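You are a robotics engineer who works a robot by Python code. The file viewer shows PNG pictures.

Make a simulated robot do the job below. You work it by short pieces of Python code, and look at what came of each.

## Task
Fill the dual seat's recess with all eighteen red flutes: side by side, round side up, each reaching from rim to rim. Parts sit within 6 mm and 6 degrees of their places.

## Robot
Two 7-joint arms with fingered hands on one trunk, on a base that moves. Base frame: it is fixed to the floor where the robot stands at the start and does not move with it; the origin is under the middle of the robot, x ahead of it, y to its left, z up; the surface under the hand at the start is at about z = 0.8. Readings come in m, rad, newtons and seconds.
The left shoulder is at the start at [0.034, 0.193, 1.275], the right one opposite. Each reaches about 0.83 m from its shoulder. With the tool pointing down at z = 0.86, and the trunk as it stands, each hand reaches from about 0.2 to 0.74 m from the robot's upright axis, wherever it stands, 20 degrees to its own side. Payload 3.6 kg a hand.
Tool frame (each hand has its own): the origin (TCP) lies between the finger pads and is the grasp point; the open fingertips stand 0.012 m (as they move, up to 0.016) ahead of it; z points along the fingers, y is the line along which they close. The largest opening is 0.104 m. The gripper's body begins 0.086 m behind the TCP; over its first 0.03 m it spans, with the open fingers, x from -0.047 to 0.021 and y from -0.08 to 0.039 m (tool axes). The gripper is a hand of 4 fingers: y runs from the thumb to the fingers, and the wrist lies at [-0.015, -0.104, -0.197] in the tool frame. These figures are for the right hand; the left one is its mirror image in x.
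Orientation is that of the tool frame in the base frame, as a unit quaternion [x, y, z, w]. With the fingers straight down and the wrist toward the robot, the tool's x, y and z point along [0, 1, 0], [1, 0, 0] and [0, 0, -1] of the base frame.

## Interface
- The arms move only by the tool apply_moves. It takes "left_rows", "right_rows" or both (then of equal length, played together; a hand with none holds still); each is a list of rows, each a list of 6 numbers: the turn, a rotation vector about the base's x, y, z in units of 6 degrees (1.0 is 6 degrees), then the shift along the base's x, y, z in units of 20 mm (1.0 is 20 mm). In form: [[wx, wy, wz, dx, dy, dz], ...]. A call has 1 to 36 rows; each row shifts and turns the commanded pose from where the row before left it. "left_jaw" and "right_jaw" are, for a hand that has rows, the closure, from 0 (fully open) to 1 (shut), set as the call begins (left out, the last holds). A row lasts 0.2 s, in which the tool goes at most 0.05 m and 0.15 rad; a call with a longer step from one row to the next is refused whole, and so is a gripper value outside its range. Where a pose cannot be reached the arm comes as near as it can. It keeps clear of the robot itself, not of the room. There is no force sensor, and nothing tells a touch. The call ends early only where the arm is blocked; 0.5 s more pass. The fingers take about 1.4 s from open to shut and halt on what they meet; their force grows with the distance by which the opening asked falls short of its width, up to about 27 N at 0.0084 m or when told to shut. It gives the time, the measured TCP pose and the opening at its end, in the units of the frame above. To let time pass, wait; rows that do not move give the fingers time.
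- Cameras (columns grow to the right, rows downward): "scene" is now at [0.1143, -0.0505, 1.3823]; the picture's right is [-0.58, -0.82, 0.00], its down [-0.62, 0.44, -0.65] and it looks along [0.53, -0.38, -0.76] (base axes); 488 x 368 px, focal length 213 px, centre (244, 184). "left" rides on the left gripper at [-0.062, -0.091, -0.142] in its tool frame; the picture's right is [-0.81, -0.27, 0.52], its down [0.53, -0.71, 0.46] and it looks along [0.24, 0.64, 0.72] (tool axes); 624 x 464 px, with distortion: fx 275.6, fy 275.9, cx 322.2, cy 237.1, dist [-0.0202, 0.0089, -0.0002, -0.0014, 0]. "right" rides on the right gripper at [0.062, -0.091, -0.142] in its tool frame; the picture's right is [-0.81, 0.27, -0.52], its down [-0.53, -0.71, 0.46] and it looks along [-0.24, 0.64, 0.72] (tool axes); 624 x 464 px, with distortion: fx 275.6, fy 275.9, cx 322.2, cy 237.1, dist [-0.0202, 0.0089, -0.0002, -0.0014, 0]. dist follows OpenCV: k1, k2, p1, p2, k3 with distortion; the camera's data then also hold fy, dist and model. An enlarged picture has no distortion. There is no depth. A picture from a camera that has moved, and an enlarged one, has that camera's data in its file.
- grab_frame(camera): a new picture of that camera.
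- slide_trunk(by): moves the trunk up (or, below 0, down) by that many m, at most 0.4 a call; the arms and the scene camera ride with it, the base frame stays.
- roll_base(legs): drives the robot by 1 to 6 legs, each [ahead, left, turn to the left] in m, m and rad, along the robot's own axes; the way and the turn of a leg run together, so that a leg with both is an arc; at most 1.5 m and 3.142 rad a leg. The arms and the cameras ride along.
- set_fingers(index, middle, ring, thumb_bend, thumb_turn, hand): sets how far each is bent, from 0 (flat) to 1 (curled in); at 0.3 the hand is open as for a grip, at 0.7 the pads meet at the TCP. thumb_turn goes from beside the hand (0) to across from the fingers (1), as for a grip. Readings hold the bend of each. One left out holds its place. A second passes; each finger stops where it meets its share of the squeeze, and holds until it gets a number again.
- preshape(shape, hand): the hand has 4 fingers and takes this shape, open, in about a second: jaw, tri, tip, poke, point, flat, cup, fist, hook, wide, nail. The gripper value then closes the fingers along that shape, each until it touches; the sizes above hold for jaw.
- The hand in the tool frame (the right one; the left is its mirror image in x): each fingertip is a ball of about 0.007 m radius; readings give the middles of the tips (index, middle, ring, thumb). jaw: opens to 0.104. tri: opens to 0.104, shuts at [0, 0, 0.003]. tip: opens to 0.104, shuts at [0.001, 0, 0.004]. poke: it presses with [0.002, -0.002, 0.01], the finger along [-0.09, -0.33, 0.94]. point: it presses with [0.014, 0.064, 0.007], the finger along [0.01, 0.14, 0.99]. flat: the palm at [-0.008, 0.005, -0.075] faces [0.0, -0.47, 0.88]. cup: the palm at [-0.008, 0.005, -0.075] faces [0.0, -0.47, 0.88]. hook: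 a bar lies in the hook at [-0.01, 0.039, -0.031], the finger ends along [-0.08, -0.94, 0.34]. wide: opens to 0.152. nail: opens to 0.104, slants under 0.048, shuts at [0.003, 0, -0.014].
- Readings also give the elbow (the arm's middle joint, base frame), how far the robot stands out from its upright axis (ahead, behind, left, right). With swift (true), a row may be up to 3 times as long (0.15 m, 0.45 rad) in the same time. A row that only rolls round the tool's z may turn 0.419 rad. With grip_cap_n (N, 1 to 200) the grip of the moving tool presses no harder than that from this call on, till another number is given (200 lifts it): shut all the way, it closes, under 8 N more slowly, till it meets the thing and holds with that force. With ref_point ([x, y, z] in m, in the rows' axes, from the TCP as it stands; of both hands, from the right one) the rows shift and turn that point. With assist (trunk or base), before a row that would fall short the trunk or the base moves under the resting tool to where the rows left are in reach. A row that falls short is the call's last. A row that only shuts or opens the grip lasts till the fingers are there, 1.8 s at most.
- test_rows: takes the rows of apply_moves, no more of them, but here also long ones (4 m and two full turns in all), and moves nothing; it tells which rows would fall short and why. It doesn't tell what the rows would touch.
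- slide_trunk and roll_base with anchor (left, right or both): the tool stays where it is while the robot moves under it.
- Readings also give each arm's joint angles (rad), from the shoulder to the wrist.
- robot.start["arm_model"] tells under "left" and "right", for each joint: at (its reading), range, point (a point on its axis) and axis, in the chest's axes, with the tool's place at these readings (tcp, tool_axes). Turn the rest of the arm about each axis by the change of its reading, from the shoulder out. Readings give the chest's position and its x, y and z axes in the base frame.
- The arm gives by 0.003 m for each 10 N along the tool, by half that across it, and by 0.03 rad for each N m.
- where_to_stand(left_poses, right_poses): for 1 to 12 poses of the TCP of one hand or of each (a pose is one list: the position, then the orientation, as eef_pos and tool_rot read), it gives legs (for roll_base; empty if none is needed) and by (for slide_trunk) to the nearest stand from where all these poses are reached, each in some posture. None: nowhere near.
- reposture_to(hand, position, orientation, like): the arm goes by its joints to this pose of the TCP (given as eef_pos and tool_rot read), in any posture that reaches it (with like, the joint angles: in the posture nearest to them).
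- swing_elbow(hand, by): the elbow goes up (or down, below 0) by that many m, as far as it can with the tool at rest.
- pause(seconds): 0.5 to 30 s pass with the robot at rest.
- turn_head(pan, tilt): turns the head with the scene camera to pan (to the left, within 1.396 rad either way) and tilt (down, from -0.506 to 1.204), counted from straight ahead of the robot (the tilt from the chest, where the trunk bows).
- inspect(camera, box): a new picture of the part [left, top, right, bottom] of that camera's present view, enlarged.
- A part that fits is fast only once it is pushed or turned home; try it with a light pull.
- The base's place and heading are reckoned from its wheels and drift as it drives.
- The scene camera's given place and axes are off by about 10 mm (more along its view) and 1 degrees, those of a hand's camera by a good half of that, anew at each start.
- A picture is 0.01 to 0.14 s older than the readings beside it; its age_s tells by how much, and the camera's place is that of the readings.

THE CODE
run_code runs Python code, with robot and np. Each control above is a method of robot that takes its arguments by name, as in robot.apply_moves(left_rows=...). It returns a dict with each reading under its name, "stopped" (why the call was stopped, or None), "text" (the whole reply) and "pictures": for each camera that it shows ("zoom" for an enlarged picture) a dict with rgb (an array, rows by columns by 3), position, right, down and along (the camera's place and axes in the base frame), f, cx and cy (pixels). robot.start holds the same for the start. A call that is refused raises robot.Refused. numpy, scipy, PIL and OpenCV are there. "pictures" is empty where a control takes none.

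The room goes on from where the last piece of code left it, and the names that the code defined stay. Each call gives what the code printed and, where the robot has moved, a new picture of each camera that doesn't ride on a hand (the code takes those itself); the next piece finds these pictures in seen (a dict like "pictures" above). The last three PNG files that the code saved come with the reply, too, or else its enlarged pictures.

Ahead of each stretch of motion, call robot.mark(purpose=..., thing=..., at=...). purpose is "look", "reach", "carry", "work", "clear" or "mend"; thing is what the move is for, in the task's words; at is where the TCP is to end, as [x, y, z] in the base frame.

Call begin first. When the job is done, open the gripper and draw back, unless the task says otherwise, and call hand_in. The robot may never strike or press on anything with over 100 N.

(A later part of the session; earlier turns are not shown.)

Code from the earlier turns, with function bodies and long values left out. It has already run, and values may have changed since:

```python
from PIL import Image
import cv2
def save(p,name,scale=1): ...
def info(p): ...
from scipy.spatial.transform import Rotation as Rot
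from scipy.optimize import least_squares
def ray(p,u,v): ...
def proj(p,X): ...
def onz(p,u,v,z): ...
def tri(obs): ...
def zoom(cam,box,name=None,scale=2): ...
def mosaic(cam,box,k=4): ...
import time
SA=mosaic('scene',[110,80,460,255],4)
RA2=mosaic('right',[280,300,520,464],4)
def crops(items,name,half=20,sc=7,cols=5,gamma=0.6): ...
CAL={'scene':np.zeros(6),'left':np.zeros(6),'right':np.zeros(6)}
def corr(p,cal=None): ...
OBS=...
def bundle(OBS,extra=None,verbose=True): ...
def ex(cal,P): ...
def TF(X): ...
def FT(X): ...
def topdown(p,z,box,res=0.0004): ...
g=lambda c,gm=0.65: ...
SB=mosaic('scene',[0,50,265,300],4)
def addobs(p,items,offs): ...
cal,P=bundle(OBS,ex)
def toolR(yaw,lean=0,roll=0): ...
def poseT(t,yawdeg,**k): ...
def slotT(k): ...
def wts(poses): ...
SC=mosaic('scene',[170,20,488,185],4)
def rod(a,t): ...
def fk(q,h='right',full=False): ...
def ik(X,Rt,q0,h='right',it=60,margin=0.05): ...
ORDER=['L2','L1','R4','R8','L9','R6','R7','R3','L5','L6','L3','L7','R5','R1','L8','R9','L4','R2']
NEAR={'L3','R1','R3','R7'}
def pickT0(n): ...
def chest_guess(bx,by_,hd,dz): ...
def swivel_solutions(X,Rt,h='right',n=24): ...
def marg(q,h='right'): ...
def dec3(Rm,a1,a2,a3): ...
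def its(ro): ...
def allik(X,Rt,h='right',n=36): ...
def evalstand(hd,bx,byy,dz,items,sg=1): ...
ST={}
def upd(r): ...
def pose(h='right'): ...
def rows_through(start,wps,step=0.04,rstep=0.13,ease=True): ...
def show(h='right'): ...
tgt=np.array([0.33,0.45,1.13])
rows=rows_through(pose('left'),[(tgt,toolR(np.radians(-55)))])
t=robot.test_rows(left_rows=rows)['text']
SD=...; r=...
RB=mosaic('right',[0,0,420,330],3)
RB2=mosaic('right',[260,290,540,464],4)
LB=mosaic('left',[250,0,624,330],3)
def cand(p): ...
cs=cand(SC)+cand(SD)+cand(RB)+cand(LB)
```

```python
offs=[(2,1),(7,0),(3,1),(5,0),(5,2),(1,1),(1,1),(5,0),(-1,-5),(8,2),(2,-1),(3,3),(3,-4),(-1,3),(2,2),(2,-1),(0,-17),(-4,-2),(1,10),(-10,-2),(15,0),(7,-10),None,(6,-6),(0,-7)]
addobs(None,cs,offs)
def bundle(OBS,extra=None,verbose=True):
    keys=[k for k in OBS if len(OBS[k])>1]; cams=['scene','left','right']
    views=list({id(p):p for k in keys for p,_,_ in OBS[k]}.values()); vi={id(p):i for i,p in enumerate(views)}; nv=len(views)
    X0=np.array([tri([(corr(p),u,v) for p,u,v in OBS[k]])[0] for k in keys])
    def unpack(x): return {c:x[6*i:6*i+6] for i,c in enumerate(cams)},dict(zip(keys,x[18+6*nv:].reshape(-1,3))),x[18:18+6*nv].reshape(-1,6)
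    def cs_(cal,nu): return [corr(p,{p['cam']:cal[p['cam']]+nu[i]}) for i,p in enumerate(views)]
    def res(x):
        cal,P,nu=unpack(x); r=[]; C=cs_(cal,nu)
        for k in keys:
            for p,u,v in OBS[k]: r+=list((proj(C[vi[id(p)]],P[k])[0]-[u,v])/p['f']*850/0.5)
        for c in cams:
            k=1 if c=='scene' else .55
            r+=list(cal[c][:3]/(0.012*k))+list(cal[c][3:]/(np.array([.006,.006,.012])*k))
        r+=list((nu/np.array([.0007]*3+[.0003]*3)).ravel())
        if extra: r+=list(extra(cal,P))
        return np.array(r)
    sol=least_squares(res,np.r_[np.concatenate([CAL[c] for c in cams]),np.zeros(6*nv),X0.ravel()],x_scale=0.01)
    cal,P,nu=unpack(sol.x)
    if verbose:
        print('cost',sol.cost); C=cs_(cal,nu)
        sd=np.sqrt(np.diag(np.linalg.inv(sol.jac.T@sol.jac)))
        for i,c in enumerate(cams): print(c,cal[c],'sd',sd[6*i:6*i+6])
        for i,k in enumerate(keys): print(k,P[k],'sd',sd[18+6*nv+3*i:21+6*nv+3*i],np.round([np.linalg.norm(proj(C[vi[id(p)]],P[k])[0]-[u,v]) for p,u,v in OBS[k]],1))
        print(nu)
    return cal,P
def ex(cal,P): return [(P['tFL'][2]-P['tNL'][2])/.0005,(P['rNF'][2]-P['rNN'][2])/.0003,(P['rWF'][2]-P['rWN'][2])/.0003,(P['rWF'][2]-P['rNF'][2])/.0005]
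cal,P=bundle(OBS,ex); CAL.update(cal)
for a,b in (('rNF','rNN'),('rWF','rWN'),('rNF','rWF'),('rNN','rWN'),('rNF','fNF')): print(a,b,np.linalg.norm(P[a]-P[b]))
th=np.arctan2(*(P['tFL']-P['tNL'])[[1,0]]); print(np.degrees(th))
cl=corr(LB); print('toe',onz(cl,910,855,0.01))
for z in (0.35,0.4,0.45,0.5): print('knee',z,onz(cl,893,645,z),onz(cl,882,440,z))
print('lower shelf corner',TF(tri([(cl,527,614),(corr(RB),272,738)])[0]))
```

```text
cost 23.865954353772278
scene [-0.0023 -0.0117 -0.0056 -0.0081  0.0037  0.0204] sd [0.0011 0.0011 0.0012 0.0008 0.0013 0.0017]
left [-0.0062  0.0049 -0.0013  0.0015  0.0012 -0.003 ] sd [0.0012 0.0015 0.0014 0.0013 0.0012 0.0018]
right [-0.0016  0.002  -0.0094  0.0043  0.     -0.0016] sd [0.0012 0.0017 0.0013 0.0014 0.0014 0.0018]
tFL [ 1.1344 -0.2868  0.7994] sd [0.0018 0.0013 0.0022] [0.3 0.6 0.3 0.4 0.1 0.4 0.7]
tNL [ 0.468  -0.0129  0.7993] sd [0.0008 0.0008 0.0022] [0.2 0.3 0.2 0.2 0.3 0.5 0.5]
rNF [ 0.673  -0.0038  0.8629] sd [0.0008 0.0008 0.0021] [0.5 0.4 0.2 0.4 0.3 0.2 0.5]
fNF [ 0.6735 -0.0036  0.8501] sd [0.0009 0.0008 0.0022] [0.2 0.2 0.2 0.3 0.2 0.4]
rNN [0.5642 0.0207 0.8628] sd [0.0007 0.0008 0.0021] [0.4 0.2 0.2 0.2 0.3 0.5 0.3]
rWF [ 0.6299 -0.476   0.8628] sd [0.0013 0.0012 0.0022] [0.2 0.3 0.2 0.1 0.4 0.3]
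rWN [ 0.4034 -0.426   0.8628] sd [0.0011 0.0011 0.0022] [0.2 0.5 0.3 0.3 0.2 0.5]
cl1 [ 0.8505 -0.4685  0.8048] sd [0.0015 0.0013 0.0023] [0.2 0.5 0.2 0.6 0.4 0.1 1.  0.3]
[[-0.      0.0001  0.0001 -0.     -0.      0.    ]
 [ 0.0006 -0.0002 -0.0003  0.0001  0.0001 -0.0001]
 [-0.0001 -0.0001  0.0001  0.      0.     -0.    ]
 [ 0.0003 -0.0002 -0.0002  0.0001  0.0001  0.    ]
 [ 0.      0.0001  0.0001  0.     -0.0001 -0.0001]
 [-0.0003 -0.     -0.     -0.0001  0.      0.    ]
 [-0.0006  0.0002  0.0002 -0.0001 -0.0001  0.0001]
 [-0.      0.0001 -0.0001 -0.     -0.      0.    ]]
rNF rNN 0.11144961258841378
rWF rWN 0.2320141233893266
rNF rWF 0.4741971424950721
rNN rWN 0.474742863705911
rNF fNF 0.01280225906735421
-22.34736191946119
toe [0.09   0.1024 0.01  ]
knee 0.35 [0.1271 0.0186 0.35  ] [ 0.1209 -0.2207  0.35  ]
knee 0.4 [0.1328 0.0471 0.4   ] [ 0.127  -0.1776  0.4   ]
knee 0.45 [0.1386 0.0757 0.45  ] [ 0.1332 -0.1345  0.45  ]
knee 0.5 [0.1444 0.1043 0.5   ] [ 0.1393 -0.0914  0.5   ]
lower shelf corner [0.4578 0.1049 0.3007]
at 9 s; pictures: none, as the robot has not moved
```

```python
def chest_guess(bx,by_,hd,dz=-0.1):
    Rz=rod([0,0,1],np.radians(hd)); k=-dz/0.1
    return np.array([bx,by_,0])+Rz@np.array([0.0155+0.037*k,0,1.281-0.1047*k]),Rz@rod([0,1,0],0.2727+0.222*k)
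print({k:TF(P[k]) for k in P})
for st in [(30,.25,-0.08,-.1),(40,.25,-0.10,-.1),(40,.26,-0.07,-.1),(50,.25,-0.11,-.1)]:
    evalstand(*st,[(n,t,y,ro) for ro in (0,15) for n,t,y in [('R8',pickT0('R8'),0),('R9',pickT0('R9'),0),('R4',pickT0('R4'),0),('L2',pickT0('L2'),0),('s0',slotT(0),-80),('s2',slotT(2.7),-80),('s17',slotT(17),-80)]])
```

```text
{'tFL': array([1.1582, 0.166 , 0.7994]), 'tNL': array([0.4377, 0.166 , 0.7993]), 'rNF': array([0.6238, 0.2524, 0.8629]), 'fNF': array([0.6243, 0.2527, 0.8501]), 'rNN': array([0.514 , 0.2336, 0.8628]), 'rWF': array([ 0.7636, -0.2008,  0.8628]), 'rWN': array([ 0.535 , -0.2406,  0.8628]), 'cl1': array([ 0.9648, -0.1099,  0.8048])}
stand 30 0.25 -0.08 -0.1 shoulder [ 0.407  -0.2117  1.1668]
   R8 0 0.57 [-0.05  1.72 -1.28  0.86  1.2   0.84  1.33] 0.82 elbow [ 0.58 -0.47  1.18] 14
   R9 0 0.557 [ 0.66  1.75 -1.51  0.98  0.68  0.56  1.52] 0.81 elbow [ 0.56 -0.48  1.2 ] 13
   R4 0 0.52 [-0.03  1.74 -1.78  1.26  1.7   1.22  0.84] 0.79 elbow [ 0.57 -0.48  1.19] 15
   L2 0 0.3 [-0.27  1.97 -1.48  2.3   2.    1.41  0.02] 0.22 elbow [ 0.61 -0.44  1.23] 8
   s0 0 0.573 none
   s2 0 0.51 [ 2.12 -0.17 -1.97  1.32 -1.27  1.82  0.22] 0.19 elbow [0.63 0.01 1.17] 5
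   s17 0 0.254 [ 2.36  1.05 -2.36  2.47 -1.78  1.77  0.2 ] 0.04 elbow [ 0.69 -0.35  1.2 ] 2
   R8 15 0.592 [-0.2   1.63 -0.82  0.57  0.36  0.87  1.92] 0.53 elbow [ 0.58 -0.48  1.15] 8
   R9 15 0.584 [-0.21  1.7  -0.67  0.7   0.17  0.76  2.07] 0.66 elbow [ 0.59 -0.47  1.17] 9
   R4 15 0.527 [-0.1   1.82 -1.64  1.21  1.37  1.    1.1 ] 0.75 elbow [ 0.58 -0.47  1.21] 18
   L2 15 0.298 [-0.05  2.13 -1.53  2.3   1.97  0.92  0.12] 0.21 elbow [ 0.61 -0.42  1.29] 7
   s0 15 0.521 [ 2.03 -0.18 -1.8   1.25 -1.46  1.73  0.2 ] 0.22 elbow [0.63 0.01 1.15] 7
   s2 15 0.459 [ 2.15  0.02 -1.91  1.61 -1.37  1.59  0.31] 0.42 elbow [ 0.67 -0.04  1.18] 9
   s17 15 0.237 none
stand 40 0.25 -0.1 -0.1 shoulder [ 0.4275 -0.2025  1.1668]
   R8 0 0.569 [ 0.44  1.64 -2.14  0.87  1.57  1.02  1.26] 0.42 elbow [ 0.62 -0.45  1.16] 15
   R9 0 0.554 [-0.02  1.74 -1.54  1.    1.52  0.89  1.23] 0.82 elbow [ 0.64 -0.43  1.19] 17
   R4 0 0.525 [ 1.79  2.44 -2.41  1.22  0.19  0.61  1.4 ] 0.13 elbow [ 0.4  -0.51  1.21] 4
   L2 0 0.307 [ 0.05  1.8  -1.92  2.27  1.97  1.5   0.03] 0.24 elbow [ 0.63 -0.43  1.21] 3
   s0 0 0.56 [ 2.13 -0.28 -2.11  0.95 -1.12  1.81  0.08] 0.12 elbow [0.58 0.07 1.17] 5
   s2 0 0.496 [ 2.3  -0.1  -2.23  1.41 -1.02  1.6   0.2 ] 0.31 elbow [0.63 0.03 1.22] 6
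   s17 0 0.233 none
   R8 15 0.589 [ 2.45  2.06 -2.11  0.62 -1.23  1.03  2.33] 0.46 elbow [ 0.53 -0.49  1.11] 12
   R9 15 0.579 [ 0.03  1.7  -1.43  0.76  0.86  0.84  1.76] 0.73 elbow [ 0.64 -0.44  1.18] 15
   R4 15 0.53 [ 1.68  2.31 -2.36  1.19 -0.15  0.63  1.81] 0.2 elbow [ 0.44 -0.51  1.22] 9
   L2 15 0.302 [-0.17  1.98 -1.66  2.29  1.96  1.16  0.19] 0.22 elbow [ 0.66 -0.39  1.25] 7
   s0 15 0.507 [ 2.12 -0.02 -1.91  1.34 -1.33  1.62  0.27] 0.38 elbow [0.64 0.02 1.17] 9
   s2 15 0.444 [ 2.24  0.16 -2.03  1.68 -1.28  1.48  0.36] 0.53 elbow [ 0.68 -0.02  1.21] 8
   s17 15 0.216 none
stand 40 0.26 -0.07 -0.1 shoulder [ 0.4375 -0.1725  1.1668]
   R8 0 0.591 [-0.02  1.46 -1.97  0.59  1.76  1.15  1.41] 0.55 elbow [ 0.6  -0.43  1.12] 13
   R9 0 0.574 [-0.06  1.64 -1.61  0.82  1.53  0.98  1.33] 0.78 elbow [ 0.63 -0.42  1.16] 18
   R4 0 0.552 [-0.25  1.42 -2.    1.02  2.04  1.49  1.01] 0.51 elbow [ 0.59 -0.44  1.12] 6
   L2 0 0.334 [ 0.12  1.76 -2.05  2.16  1.93  1.53  0.11] 0.35 elbow [ 0.64 -0.41  1.2 ] 2
   s0 0 0.529 [ 2.2  -0.2  -2.14  1.19 -1.06  1.72  0.19] 0.2 elbow [0.61 0.09 1.19] 7
   s2 0 0.465 [ 2.25  0.02 -2.12  1.58 -1.12  1.64  0.34] 0.37 elbow [0.66 0.04 1.21] 7
   s17 0 0.214 none
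   R8 15 0.61 none
   R9 15 0.597 [ 0.57  1.55 -2.12  0.47  0.94  0.99  1.84] 0.44 elbow [ 0.63 -0.42  1.13] 9
   R4 15 0.556 [-0.17  1.52 -2.03  0.99  1.73  1.31  1.16] 0.54 elbow [ 0.61 -0.43  1.14] 15
   L2 15 0.327 [-0.19  1.92 -1.71  2.19  1.9   1.21  0.27] 0.32 elbow [ 0.67 -0.37  1.23] 8
   s0 15 0.476 [ 2.16  0.04 -1.95  1.52 -1.31  1.57  0.36] 0.44 elbow [0.67 0.04 1.19] 9
   s2 15 0.413 [ 2.28  0.21 -2.06  1.83 -1.29  1.43  0.44] 0.5 elbow [ 0.7  -0.01  1.22] 9
   s17 15 0.203 none
stand 50 0.25 -0.11 -0.1 shoulder [ 0.4426 -0.1801  1.1668]
   R8 0 0.583 [-0.23  1.37 -2.03  0.71  2.06  1.27  1.38] 0.54 elbow [ 0.63 -0.42  1.11] 15
   R9 0 0.565 [ 2.1   2.29 -2.23  0.9  -0.52  0.62  2.08] 0.27 elbow [ 0.51 -0.48  1.14] 13
   R4 0 0.544 [-0.17  1.23 -2.34  1.08  2.33  1.66  1.07] 0.22 elbow [ 0.6  -0.43  1.08] 1
   L2 0 0.327 [ 0.05  1.59 -2.12  2.19  2.03  1.73  0.16] 0.27 elbow [ 0.67 -0.4   1.16] 1
   s0 0 0.536 [ 2.25 -0.1  -2.28  1.15 -0.94  1.66  0.13] 0.28 elbow [0.6  0.09 1.21] 6
   s2 0 0.471 [ 2.22  0.18 -2.11  1.54 -1.14  1.67  0.35] 0.33 elbow [0.67 0.04 1.2 ] 6
   s17 0 0.212 none
   R8 15 0.601 [-0.29  1.28 -2.21  0.35  1.91  1.24  1.77] 0.31 elbow [ 0.61 -0.44  1.1 ] 16
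   R9 15 0.588 [-0.18  1.52 -1.81  0.64  1.45  1.08  1.69] 0.6 elbow [ 0.66 -0.4   1.14] 13
   R4 15 0.548 [-0.13  1.34 -2.34  1.05  2.01  1.48  1.17] 0.23 elbow [ 0.63 -0.43  1.1 ] 3
   L2 15 0.32 [ 0.2   1.83 -2.15  2.22  1.92  1.25  0.24] 0.29 elbow [ 0.68 -0.38  1.22] 3
   s0 15 0.482 [ 2.24  0.15 -2.07  1.48 -1.2   1.48  0.33] 0.49 elbow [0.66 0.04 1.21] 8
   s2 15 0.418 [ 2.24  0.37 -2.04  1.8  -1.31  1.48  0.46] 0.52 elbow [ 0.7  -0.01  1.21] 7
   s17 15 0.199 none
at 9 s; pictures: none, as the robot has not moved
```

```python
Image.fromarray(g(RB2['rgb'])).save('a.png')
zl=zoom('scene',[365,140,446,201]); zl['cam']='scene'
Image.fromarray(g(cv2.resize(zl['rgb'],None,fx=2.5,fy=2.5,interpolation=cv2.INTER_CUBIC))).save('b.png')
Image.fromarray(g(topdown(corr(SC),0.803,[0.43,0.93,-0.92,-0.35]))).save('c.png')
```

```text
at 9 s; pictures: a.png, b.png, c.png
```

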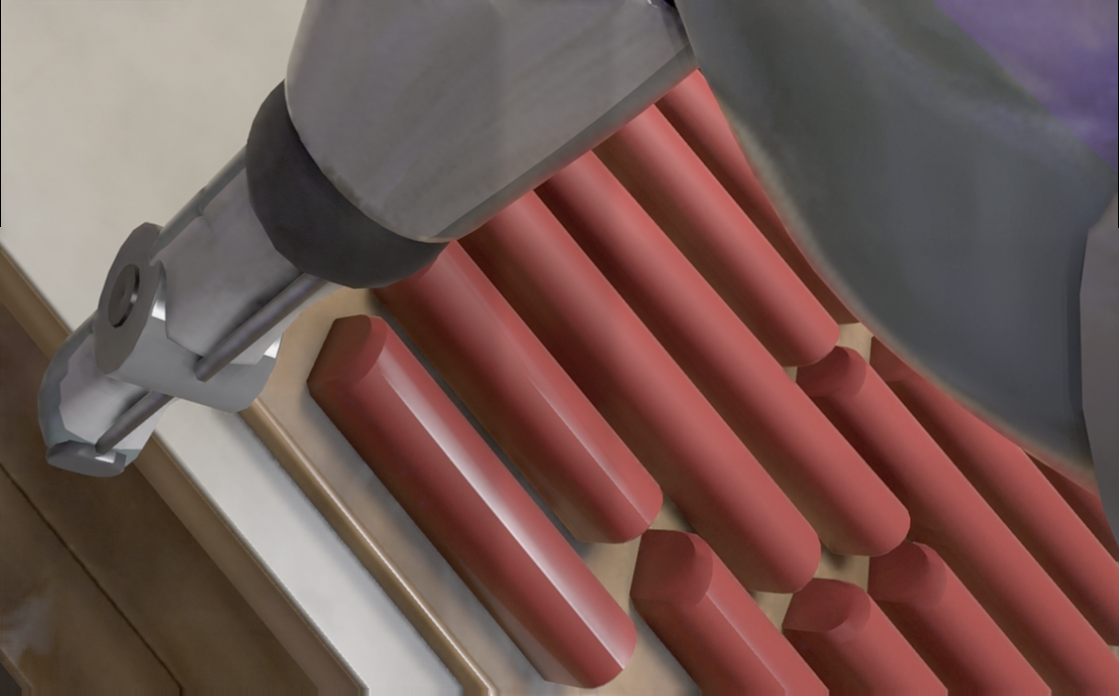

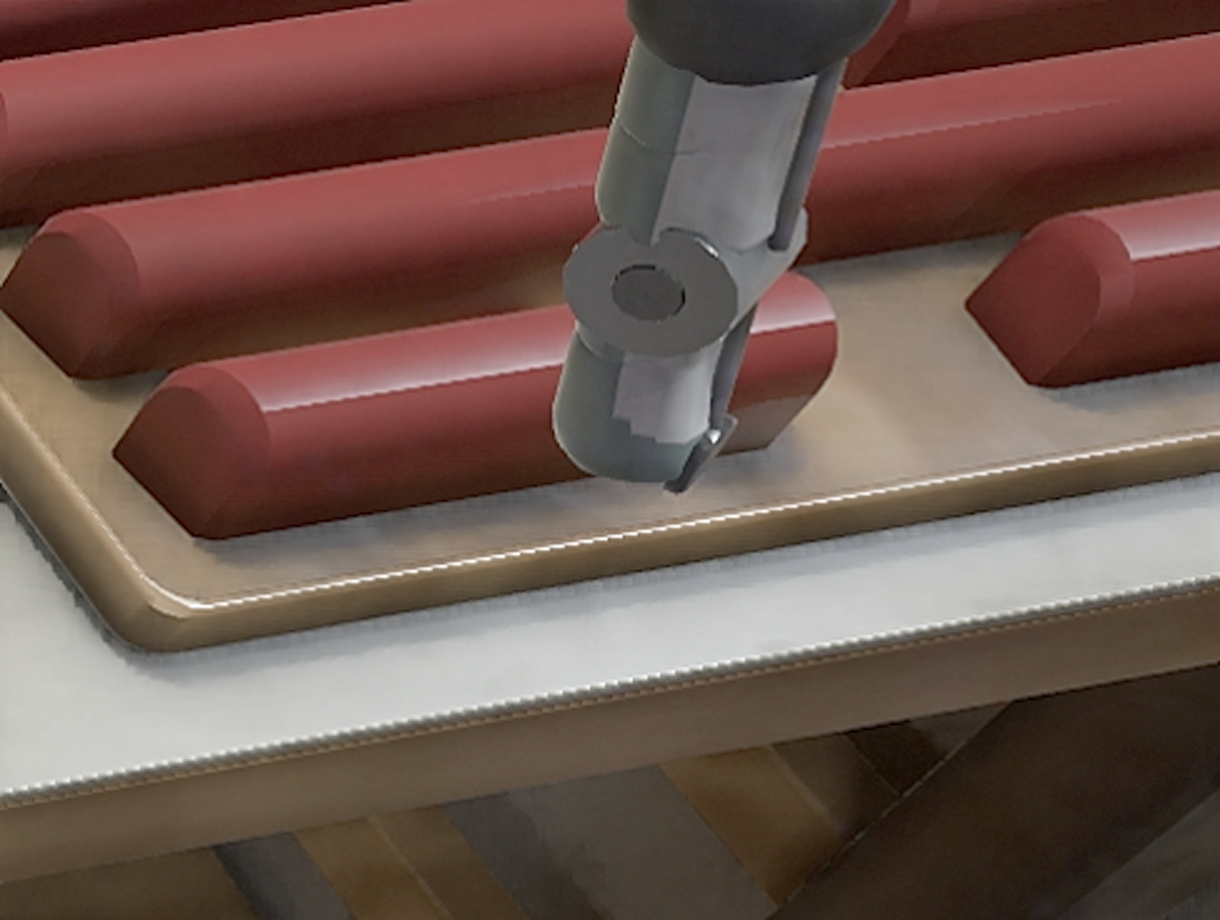

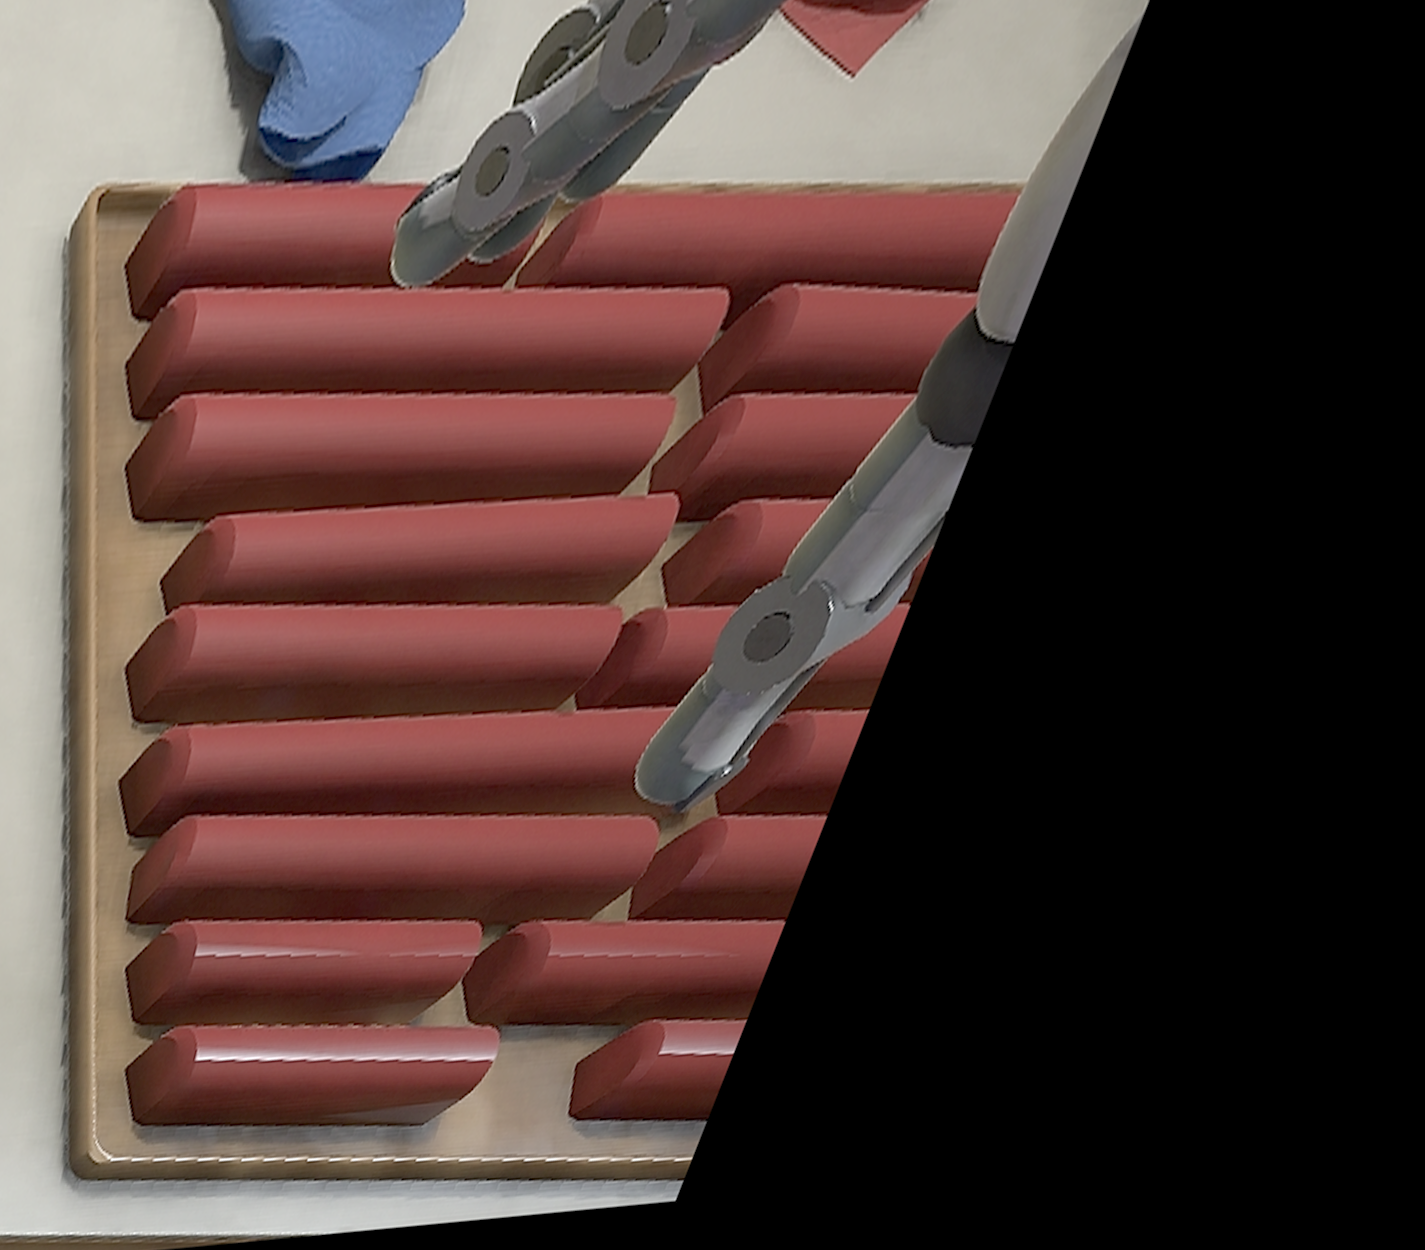

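```python
SEC=dict(W=0.0256,hc=0.0135,c=0.002,cl=0.003,rz=0.0128,tm=np.tan(np.radians(7.25)))
def fverts(L,S=None):
    S=S or SEC; W=S['W']; a=np.linspace(0,np.pi,17)
    v=np.r_[W/2,W/2*np.cos(a),-W/2]; w=np.r_[0,S['hc']+S['rz']*np.sin(a),0]; H=S['hc']+S['rz']
    v2=v*(1-2*S['c']/W); w2=w*(1-S['c']/H)
    out=[]
    for s in (1,-1):
        out.append(np.stack([s*(L/2+v*S['tm']-S['cl']),v,w],1)); out.append(np.stack([s*(L/2+v2*S['tm']),v2,w2],1))
    return np.concatenate(out)
# world = table frame; a flute pose: [x,y,z(bottom),yaw of the direction to its long side]
def fframe(ps):
    v=np.array([np.cos(ps[3]),np.sin(ps[3]),0]); w=np.array([0,0,1.]); R=np.stack([np.cross(v,w),v,w],1)
    if len(ps)>4: R=R@rod([1,0,0],ps[4])@rod([0,1,0],ps[5])
    return np.array(ps[:3]),R
def fworld(ps,L,S=None):
    o,R=fframe(ps); return o+fverts(L,S)@R.T
REG=np.array([0.,0.,th])   # table frame in the base frame: x,y,heading
def TF(X): 
    X=np.array(X,float); return rod([0,0,1],-REG[2])@(X-[REG[0],REG[1],0])
def FT(X): return rod([0,0,1],REG[2])@np.array(X,float)+[REG[0],REG[1],0]
def tcam(p):
    c=corr(p); Rz=rod([0,0,1],-REG[2]); c.update(position=TF(c['position']),right=Rz@c['right'],down=Rz@c['down'],along=Rz@c['along'])
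    if 'feat' not in p:
        p['feat']=cv2.GaussianBlur(np.log(p['rgb'].astype(np.float32)+18),(0,0),0.8)
    c['feat']=p['feat']; return c
def topdown(p,z,box,res=0.0004):
    x0,x1,y0,y1=box
    XX,YY=np.meshgrid(np.arange(x1,x0,-res),np.arange(y1,y0,-res),indexing='ij')
    uv=proj(p,np.stack([XX.ravel(),YY.ravel(),np.full(XX.size,z)],1)).reshape(*XX.shape,2).astype(np.float32)
    return cv2.remap(p['rgb'],uv[...,0],uv[...,1],cv2.INTER_CUBIC)
def samp(F,uv):
    uv=uv.astype(np.float32); return cv2.remap(F,uv[...,0],uv[...,1],cv2.INTER_LINEAR,borderMode=cv2.BORDER_REPLICATE)
def isred(f): return (f[...,0]-f[...,1]>0.42)&(f[...,1]-f[...,2]<0.2)
from scipy.spatial import ConvexHull
def occluded(cam,pts,planes):
    """is the segment from each point to the camera cut by the convex body?"""
    d=cam-pts; num=-(pts@planes[:,:3].T+planes[:,3]); den=d@planes[:,:3].T
    with np.errstate(divide='ignore',invalid='ignore'): t=num/den
    tin=np.where(den<0,t,-np.inf).max(1); tout=np.where(den>0,t,np.inf).min(1)
    return (np.maximum(tin,0.002)<np.minimum(tout,1))
def edges_of(c,V,others=(),rng_mm=2.5,gap=5,thr=0.035):
    if ((V-c['position'])@c['along']).min()<0.03: return None
    uv=proj(c,V); hull=cv2.convexHull(uv.astype(np.float32),returnPoints=False)[:,0]; cen=uv[hull].mean(0)
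    I=[];J=[];T=[];N=[];Wt=[]
    for i,j in zip(hull,np.roll(hull,-1)):
        e=uv[j]-uv[i]; l=np.linalg.norm(e)
        if l<0.8 or l>5000: continue
        n=np.array([e[1],-e[0]])/l
        if n@(uv[i]-cen)<0: n=-n
        m=int(min(40,max(1,round(l/gap))))
        for t in (np.arange(m)+.5)/m: I.append(i);J.append(j);T.append(t);N.append(n);Wt.append(min(1,l/m/gap)**.5)
    I,J,T,N,Wt=map(np.array,(I,J,T,N,Wt)); X=V[I]*(1-T[:,None])+V[J]*T[:,None]; U=proj(c,X)
    H_,W_=c['rgb'].shape[:2]; ok=(U[:,0]>6)&(U[:,0]<W_-6)&(U[:,1]>6)&(U[:,1]<H_-6)
    for pl in others: ok&=~occluded(c['position'],X,pl)
    if ok.sum()<3: return None
    I,J,T,N,Wt,X,U=[a[ok] for a in (I,J,T,N,Wt,X,U)]
    sc=c['f']/((X-c['position'])@c['along'])*0.001   # px per mm
    K=max(2.,rng_mm*np.median(sc)); s=np.arange(-K-1,K+1.01,0.5); Tn=N[:,::-1]*[1,-1]
    prof=np.mean([samp(c['feat'],U[:,None]+s[None,:,None]*N[:,None]+o*Tn[:,None]) for o in (-1,0,1)],0)
    gr=prof[:,2:]-prof[:,:-2]; ch=gr-gr.mean(2,keepdims=True)
    G=np.sqrt((gr.mean(2))**2+4*(ch**2).sum(2)); s2=s[1:-1]
    k=np.argmax((G*np.exp(-0.5*(s2/K)**2))[:,1:-1],1)+1; a=np.arange(len(k))
    g0,g1,g2=G[a,k-1],G[a,k],G[a,k+1]; pk=(g1>=g0)&(g1>=g2)
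    off=s2[k]+0.25*(g0-g2)/np.minimum(g0-2*g1+g2,-1e-6)
    Tg=U+np.clip(off,-K,K)[:,None]*N
    ins=isred(samp(c['feat'],(Tg-3*N)[:,None])[:,0])&isred(samp(c['feat'],(Tg-6*N)[:,None])[:,0])
    ok=pk&(g1>thr)&ins
    if ok.sum()<3: return None
    return dict(I=I[ok],J=J[ok],T=T[ok,None],N=N[ok],Tg=Tg[ok],w=(Wt*np.minimum(1,g1/0.1)/np.sqrt(0.25**2+(0.5/sc)**2)/sc)[ok],sc=sc[ok])
def eres(c,V,e): return ((proj(c,V[e['I']]*(1-e['T'])+V[e['J']]*e['T'])-e['Tg'])*e['N']).sum(1)*e['w']
def planes_of(V): return np.unique(np.round(ConvexHull(V).equations,7),axis=0)
def draw(c,Vs,name=None,box=None,sc=1,es=None,lines=()):
    im=g(c['rgb']); 
    if box is None: box=[0,0,im.shape[1],im.shape[0]]
    box=[max(0,int(box[0])),max(0,int(box[1])),min(im.shape[1],int(box[2])),min(im.shape[0],int(box[3]))]
    im=np.ascontiguousarray(cv2.resize(im[box[1]:box[3],box[0]:box[2]],None,fx=sc,fy=sc,interpolation=cv2.INTER_CUBIC))
    tr=lambda uv:(((uv-box[:2]+.5)*sc-.5)*16).astype(np.int32)
    for V in Vs:
        if ((V-c['position'])@c['along']).min()<0.03: continue
        uv=proj(c,V); h=cv2.convexHull(uv.astype(np.float32))[:,0]; cv2.polylines(im,[tr(h)],True,(0,255,255),1,cv2.LINE_AA,4)
    for Ln in lines: cv2.polylines(im,[tr(proj(c,Ln))],False,(0,255,0),1,cv2.LINE_AA,4)
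    for e in es or []:
        if e:
            for t in tr(e['Tg']): cv2.circle(im,tuple(map(int,t)),20,(255,255,0),-1,cv2.LINE_AA,4)
    if name: Image.fromarray(im).save(name)
    return im
# first guesses from the rectified picture (left end of each)
left_end={'L1':128,'L2':129,'L3':130,'L4':123,'L5':129,'L6':164,'L7':129,'L8':130,'L9':129,'R1':572,'R2':466,'R3':633,'R4':720,'R5':578,'R6':666,'R7':652,'R8':701,'R9':517}
FL={};LEN={}
for k,n in enumerate(ORDER):
    LEN[n]=0.1125+0.0067*k
    dy={'L4':-1.8,'L6':-3.0,'R8':3.0}.get(n,0)
    FL[n]=np.array([0.4925+0.0405*(int(n[1])-1),-0.35-0.0004*left_end[n]-LEN[n]/2,0.803,np.radians((180 if n in NEAR else 0)-dy)])
VIEWS0=[tcam(p) for p in (SA,SC,SD,RA2,RB2,SB)]
draw(VIEWS0[3],[fworld(FL[n],LEN[n]) for n in FL],'a.png',sc=1.4);draw(VIEWS0[0],[fworld(FL[n],LEN[n]) for n in FL],'b.png',box=[730,150,1400,500],sc=2.2);
```

```text
at 9 s; pictures: a.png, b.png
```

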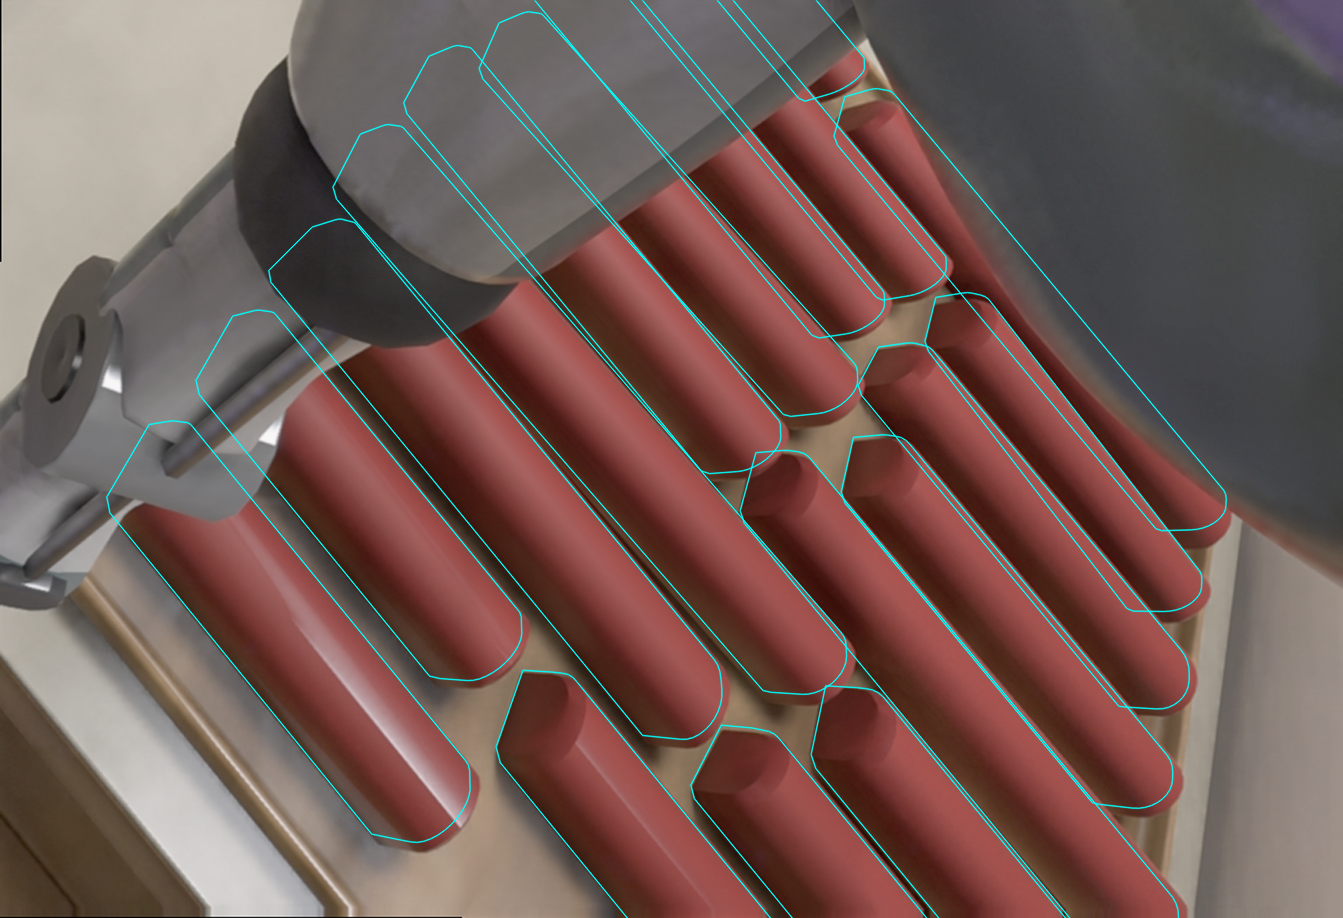

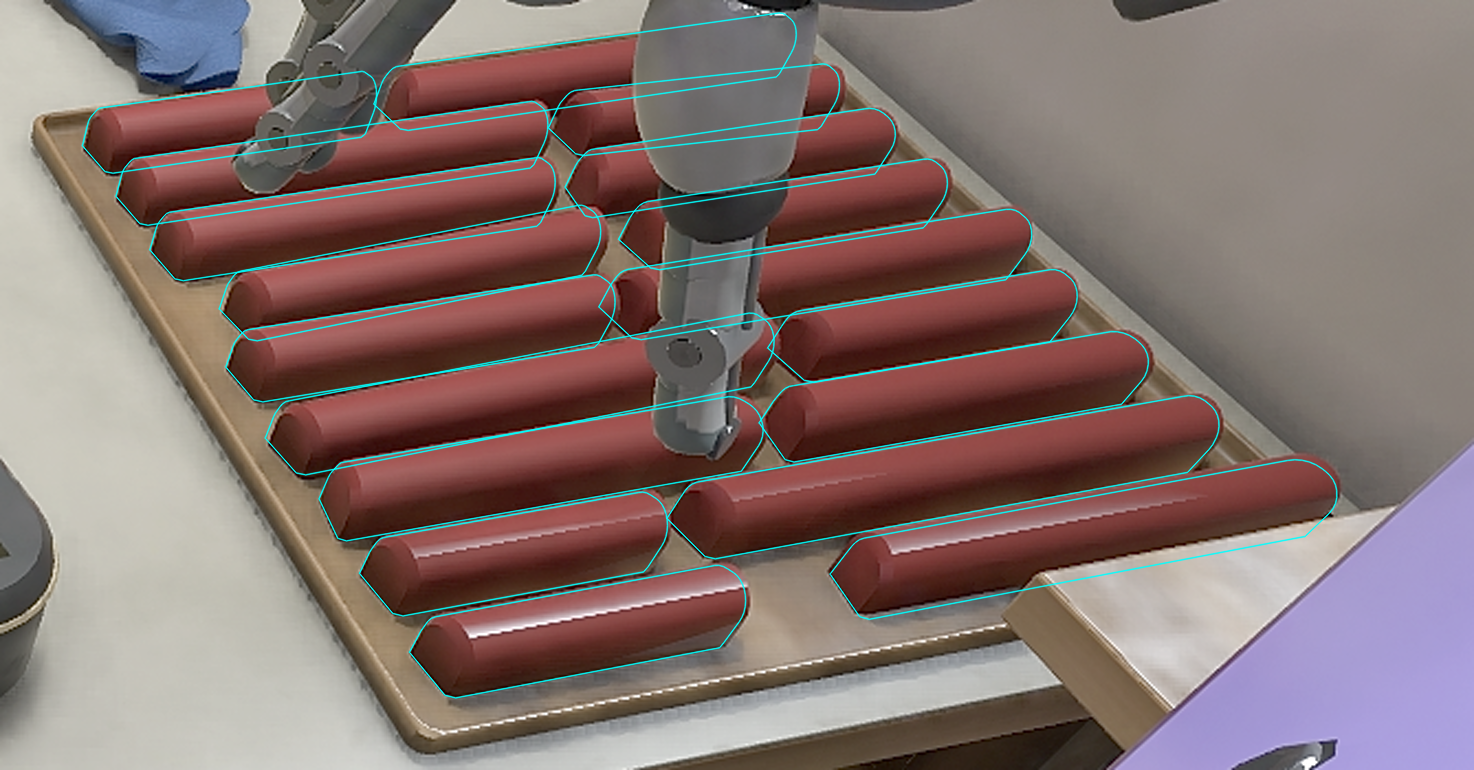

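```python
from scipy.sparse import lil_matrix
def turned(c,rv):
    B=np.stack([c['right'],c['down'],c['along']],1)@Rot.from_rotvec(rv).as_matrix(); q=dict(c); q.update(right=B[:,0],down=B[:,1],along=B[:,2]); return q
SK=['W','hc','c','cl','rz']; ZT=0.803; NU=np.zeros((len(VIEWS0),3))
for n in FL: FL[n][1]-=0.0015
t0=time.time()
for it_,rg_ in enumerate((3.5,3,2,1.2,1.0)):
    Vs={n:fworld(FL[n],LEN[n]) for n in FL}; PL={n:planes_of(Vs[n]) for n in FL}
    E=[]
    for vi,c in enumerate(VIEWS0):
        c2=turned(c,NU[vi])
        for fi,n in enumerate(ORDER):
            oth=[PL[m] for m in FL if m!=n and abs(FL[m][0]-FL[n][0])<0.1]
            e=edges_of(c2,Vs[n],oth,rg_,gap=4)
            if e: E.append((vi,fi,e))
    def unp(x): 
        S=dict(SEC); S.update(zip(SK,x[:5])); return S,x[5],x[6:6+18].reshape(-1,3),x[24:].reshape(-1,4)
    x0=np.r_[[SEC[k] for k in SK],ZT,NU.ravel(),np.ravel([[FL[n][0],FL[n][1],FL[n][3],LEN[n]] for n in ORDER])]
    def res(x):
        S,z,nu,f=unp(x); V=[fworld([a[0],a[1],z,a[2]],a[3],S) for a in f]; C=[turned(c,nu[i]) for i,c in enumerate(VIEWS0)]
        return np.concatenate([eres(C[vi],V[fi],e) for vi,fi,e in E]+[nu.ravel()/0.0003,(x-x0)/0.02])
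    m=len(res(x0)); sp=lil_matrix((m,len(x0)),dtype=int); o=0
    for vi,fi,e in E:
        k=len(e['I']); sp[o:o+k,:6]=1; sp[o:o+k,6+3*vi:9+3*vi]=1; sp[o:o+k,24+4*fi:28+4*fi]=1; o+=k
    for i in range(18): sp[o+i,6+i]=1
    for i in range(len(x0)): sp[o+18+i,i]=1
    sol=least_squares(res,x0,jac_sparsity=sp,loss='cauchy',f_scale=1.0,x_scale='jac',max_nfev=15)
    S,ZT,NU,f=unp(sol.x); SEC.update(S)
    for a,n in zip(f,ORDER): FL[n]=np.array([a[0],a[1],ZT,a[2]]); LEN[n]=a[3]
    print(m,sol.cost,{k:round(SEC[k]*1000,2) for k in SK},ZT,time.time()-t0)
print(NU)
for k,n in enumerate(ORDER): print(k,n,FL[n][:2],round(np.degrees(FL[n][3]),2),round(LEN[n]*1000,1), round(111.45+(232.0-111.45)*(k+.5)/18-LEN[n]*1000,1))
Vs=[fworld(FL[n],LEN[n]) for n in FL]
draw(turned(VIEWS0[4],NU[4]),Vs,'a.png',box=[280,100,1120,696],sc=1.7,es=[e for vi,fi,e in E if vi==4]);draw(turned(VIEWS0[0],NU[0]),Vs,'b.png',box=[730,150,1400,500],sc=2.2,es=[e for vi,fi,e in E if vi==0]);
```

```text
3783 888.0252072061378 {'W': np.float64(26.41), 'hc': np.float64(13.72), 'c': np.float64(2.0), 'cl': np.float64(2.97), 'rz': np.float64(13.35)} 0.8028352607215705 4.357213973999023
3895 653.4932015889982 {'W': np.float64(26.43), 'hc': np.float64(13.8), 'c': np.float64(2.23), 'cl': np.float64(2.94), 'rz': np.float64(13.6)} 0.8028134799386788 7.5819926261901855
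3733 507.8954800041795 {'W': np.float64(26.36), 'hc': np.float64(13.89), 'c': np.float64(2.41), 'cl': np.float64(3.08), 'rz': np.float64(13.77)} 0.8027654759943578 12.32488226890564
3504 372.1795011627536 {'W': np.float64(26.27), 'hc': np.float64(13.96), 'c': np.float64(2.54), 'cl': np.float64(3.25), 'rz': np.float64(13.9)} 0.8027396594031042 16.399266958236694
3397 308.9722469313639 {'W': np.float64(26.2), 'hc': np.float64(14.04), 'c': np.float64(2.7), 'cl': np.float64(3.38), 'rz': np.float64(13.99)} 0.8027100059996186 20.553998708724976
[[ 0.0005  0.0005 -0.0003]
 [ 0.0002  0.0005 -0.0001]
 [-0.0001 -0.0004 -0.0002]
 [ 0.0003  0.0001  0.0003]
 [ 0.0018 -0.0006  0.0004]
 [ 0.0008  0.0007  0.    ]]
0 L2 [ 0.5333 -0.4593] -0.06 114.1 0.7
1 L1 [ 0.4928 -0.4626] -0.58 120.2 1.3
2 R4 [ 0.6141 -0.7015] -0.0 128.4 -0.2
3 R8 [ 0.7744 -0.6986] -2.45 135.0 -0.1
4 L9 [ 0.8153 -0.4723] -0.06 140.7 0.9
5 R6 [ 0.6949 -0.6915] 0.21 149.0 -0.8
6 R7 [ 0.7354 -0.6887] 180.07 154.8 0.1
7 R3 [ 0.5737 -0.685 ] 180.02 161.6 0.0
8 L5 [ 0.6544 -0.4863] 0.01 168.2 0.1
9 L6 [ 0.693  -0.5043] 2.8 174.4 0.6
10 L3 [ 0.5736 -0.4932] 179.97 181.9 -0.2
11 L7 [ 0.7351 -0.4962] 0.02 188.5 0.0
12 R5 [ 0.6551 -0.6791] 0.8 195.4 -0.2
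13 R1 [ 0.4951 -0.681 ] 179.77 202.6 -0.8
14 L8 [ 0.7755 -0.5063] 0.08 208.9 -0.3
15 R9 [ 0.8153 -0.6648] -0.09 214.9 0.3
16 L4 [ 0.6124 -0.5109] 2.22 222.7 -0.7
17 R2 [ 0.5333 -0.6512] 0.08 229.4 -0.7
at 9 s; pictures: a.png, b.png
```

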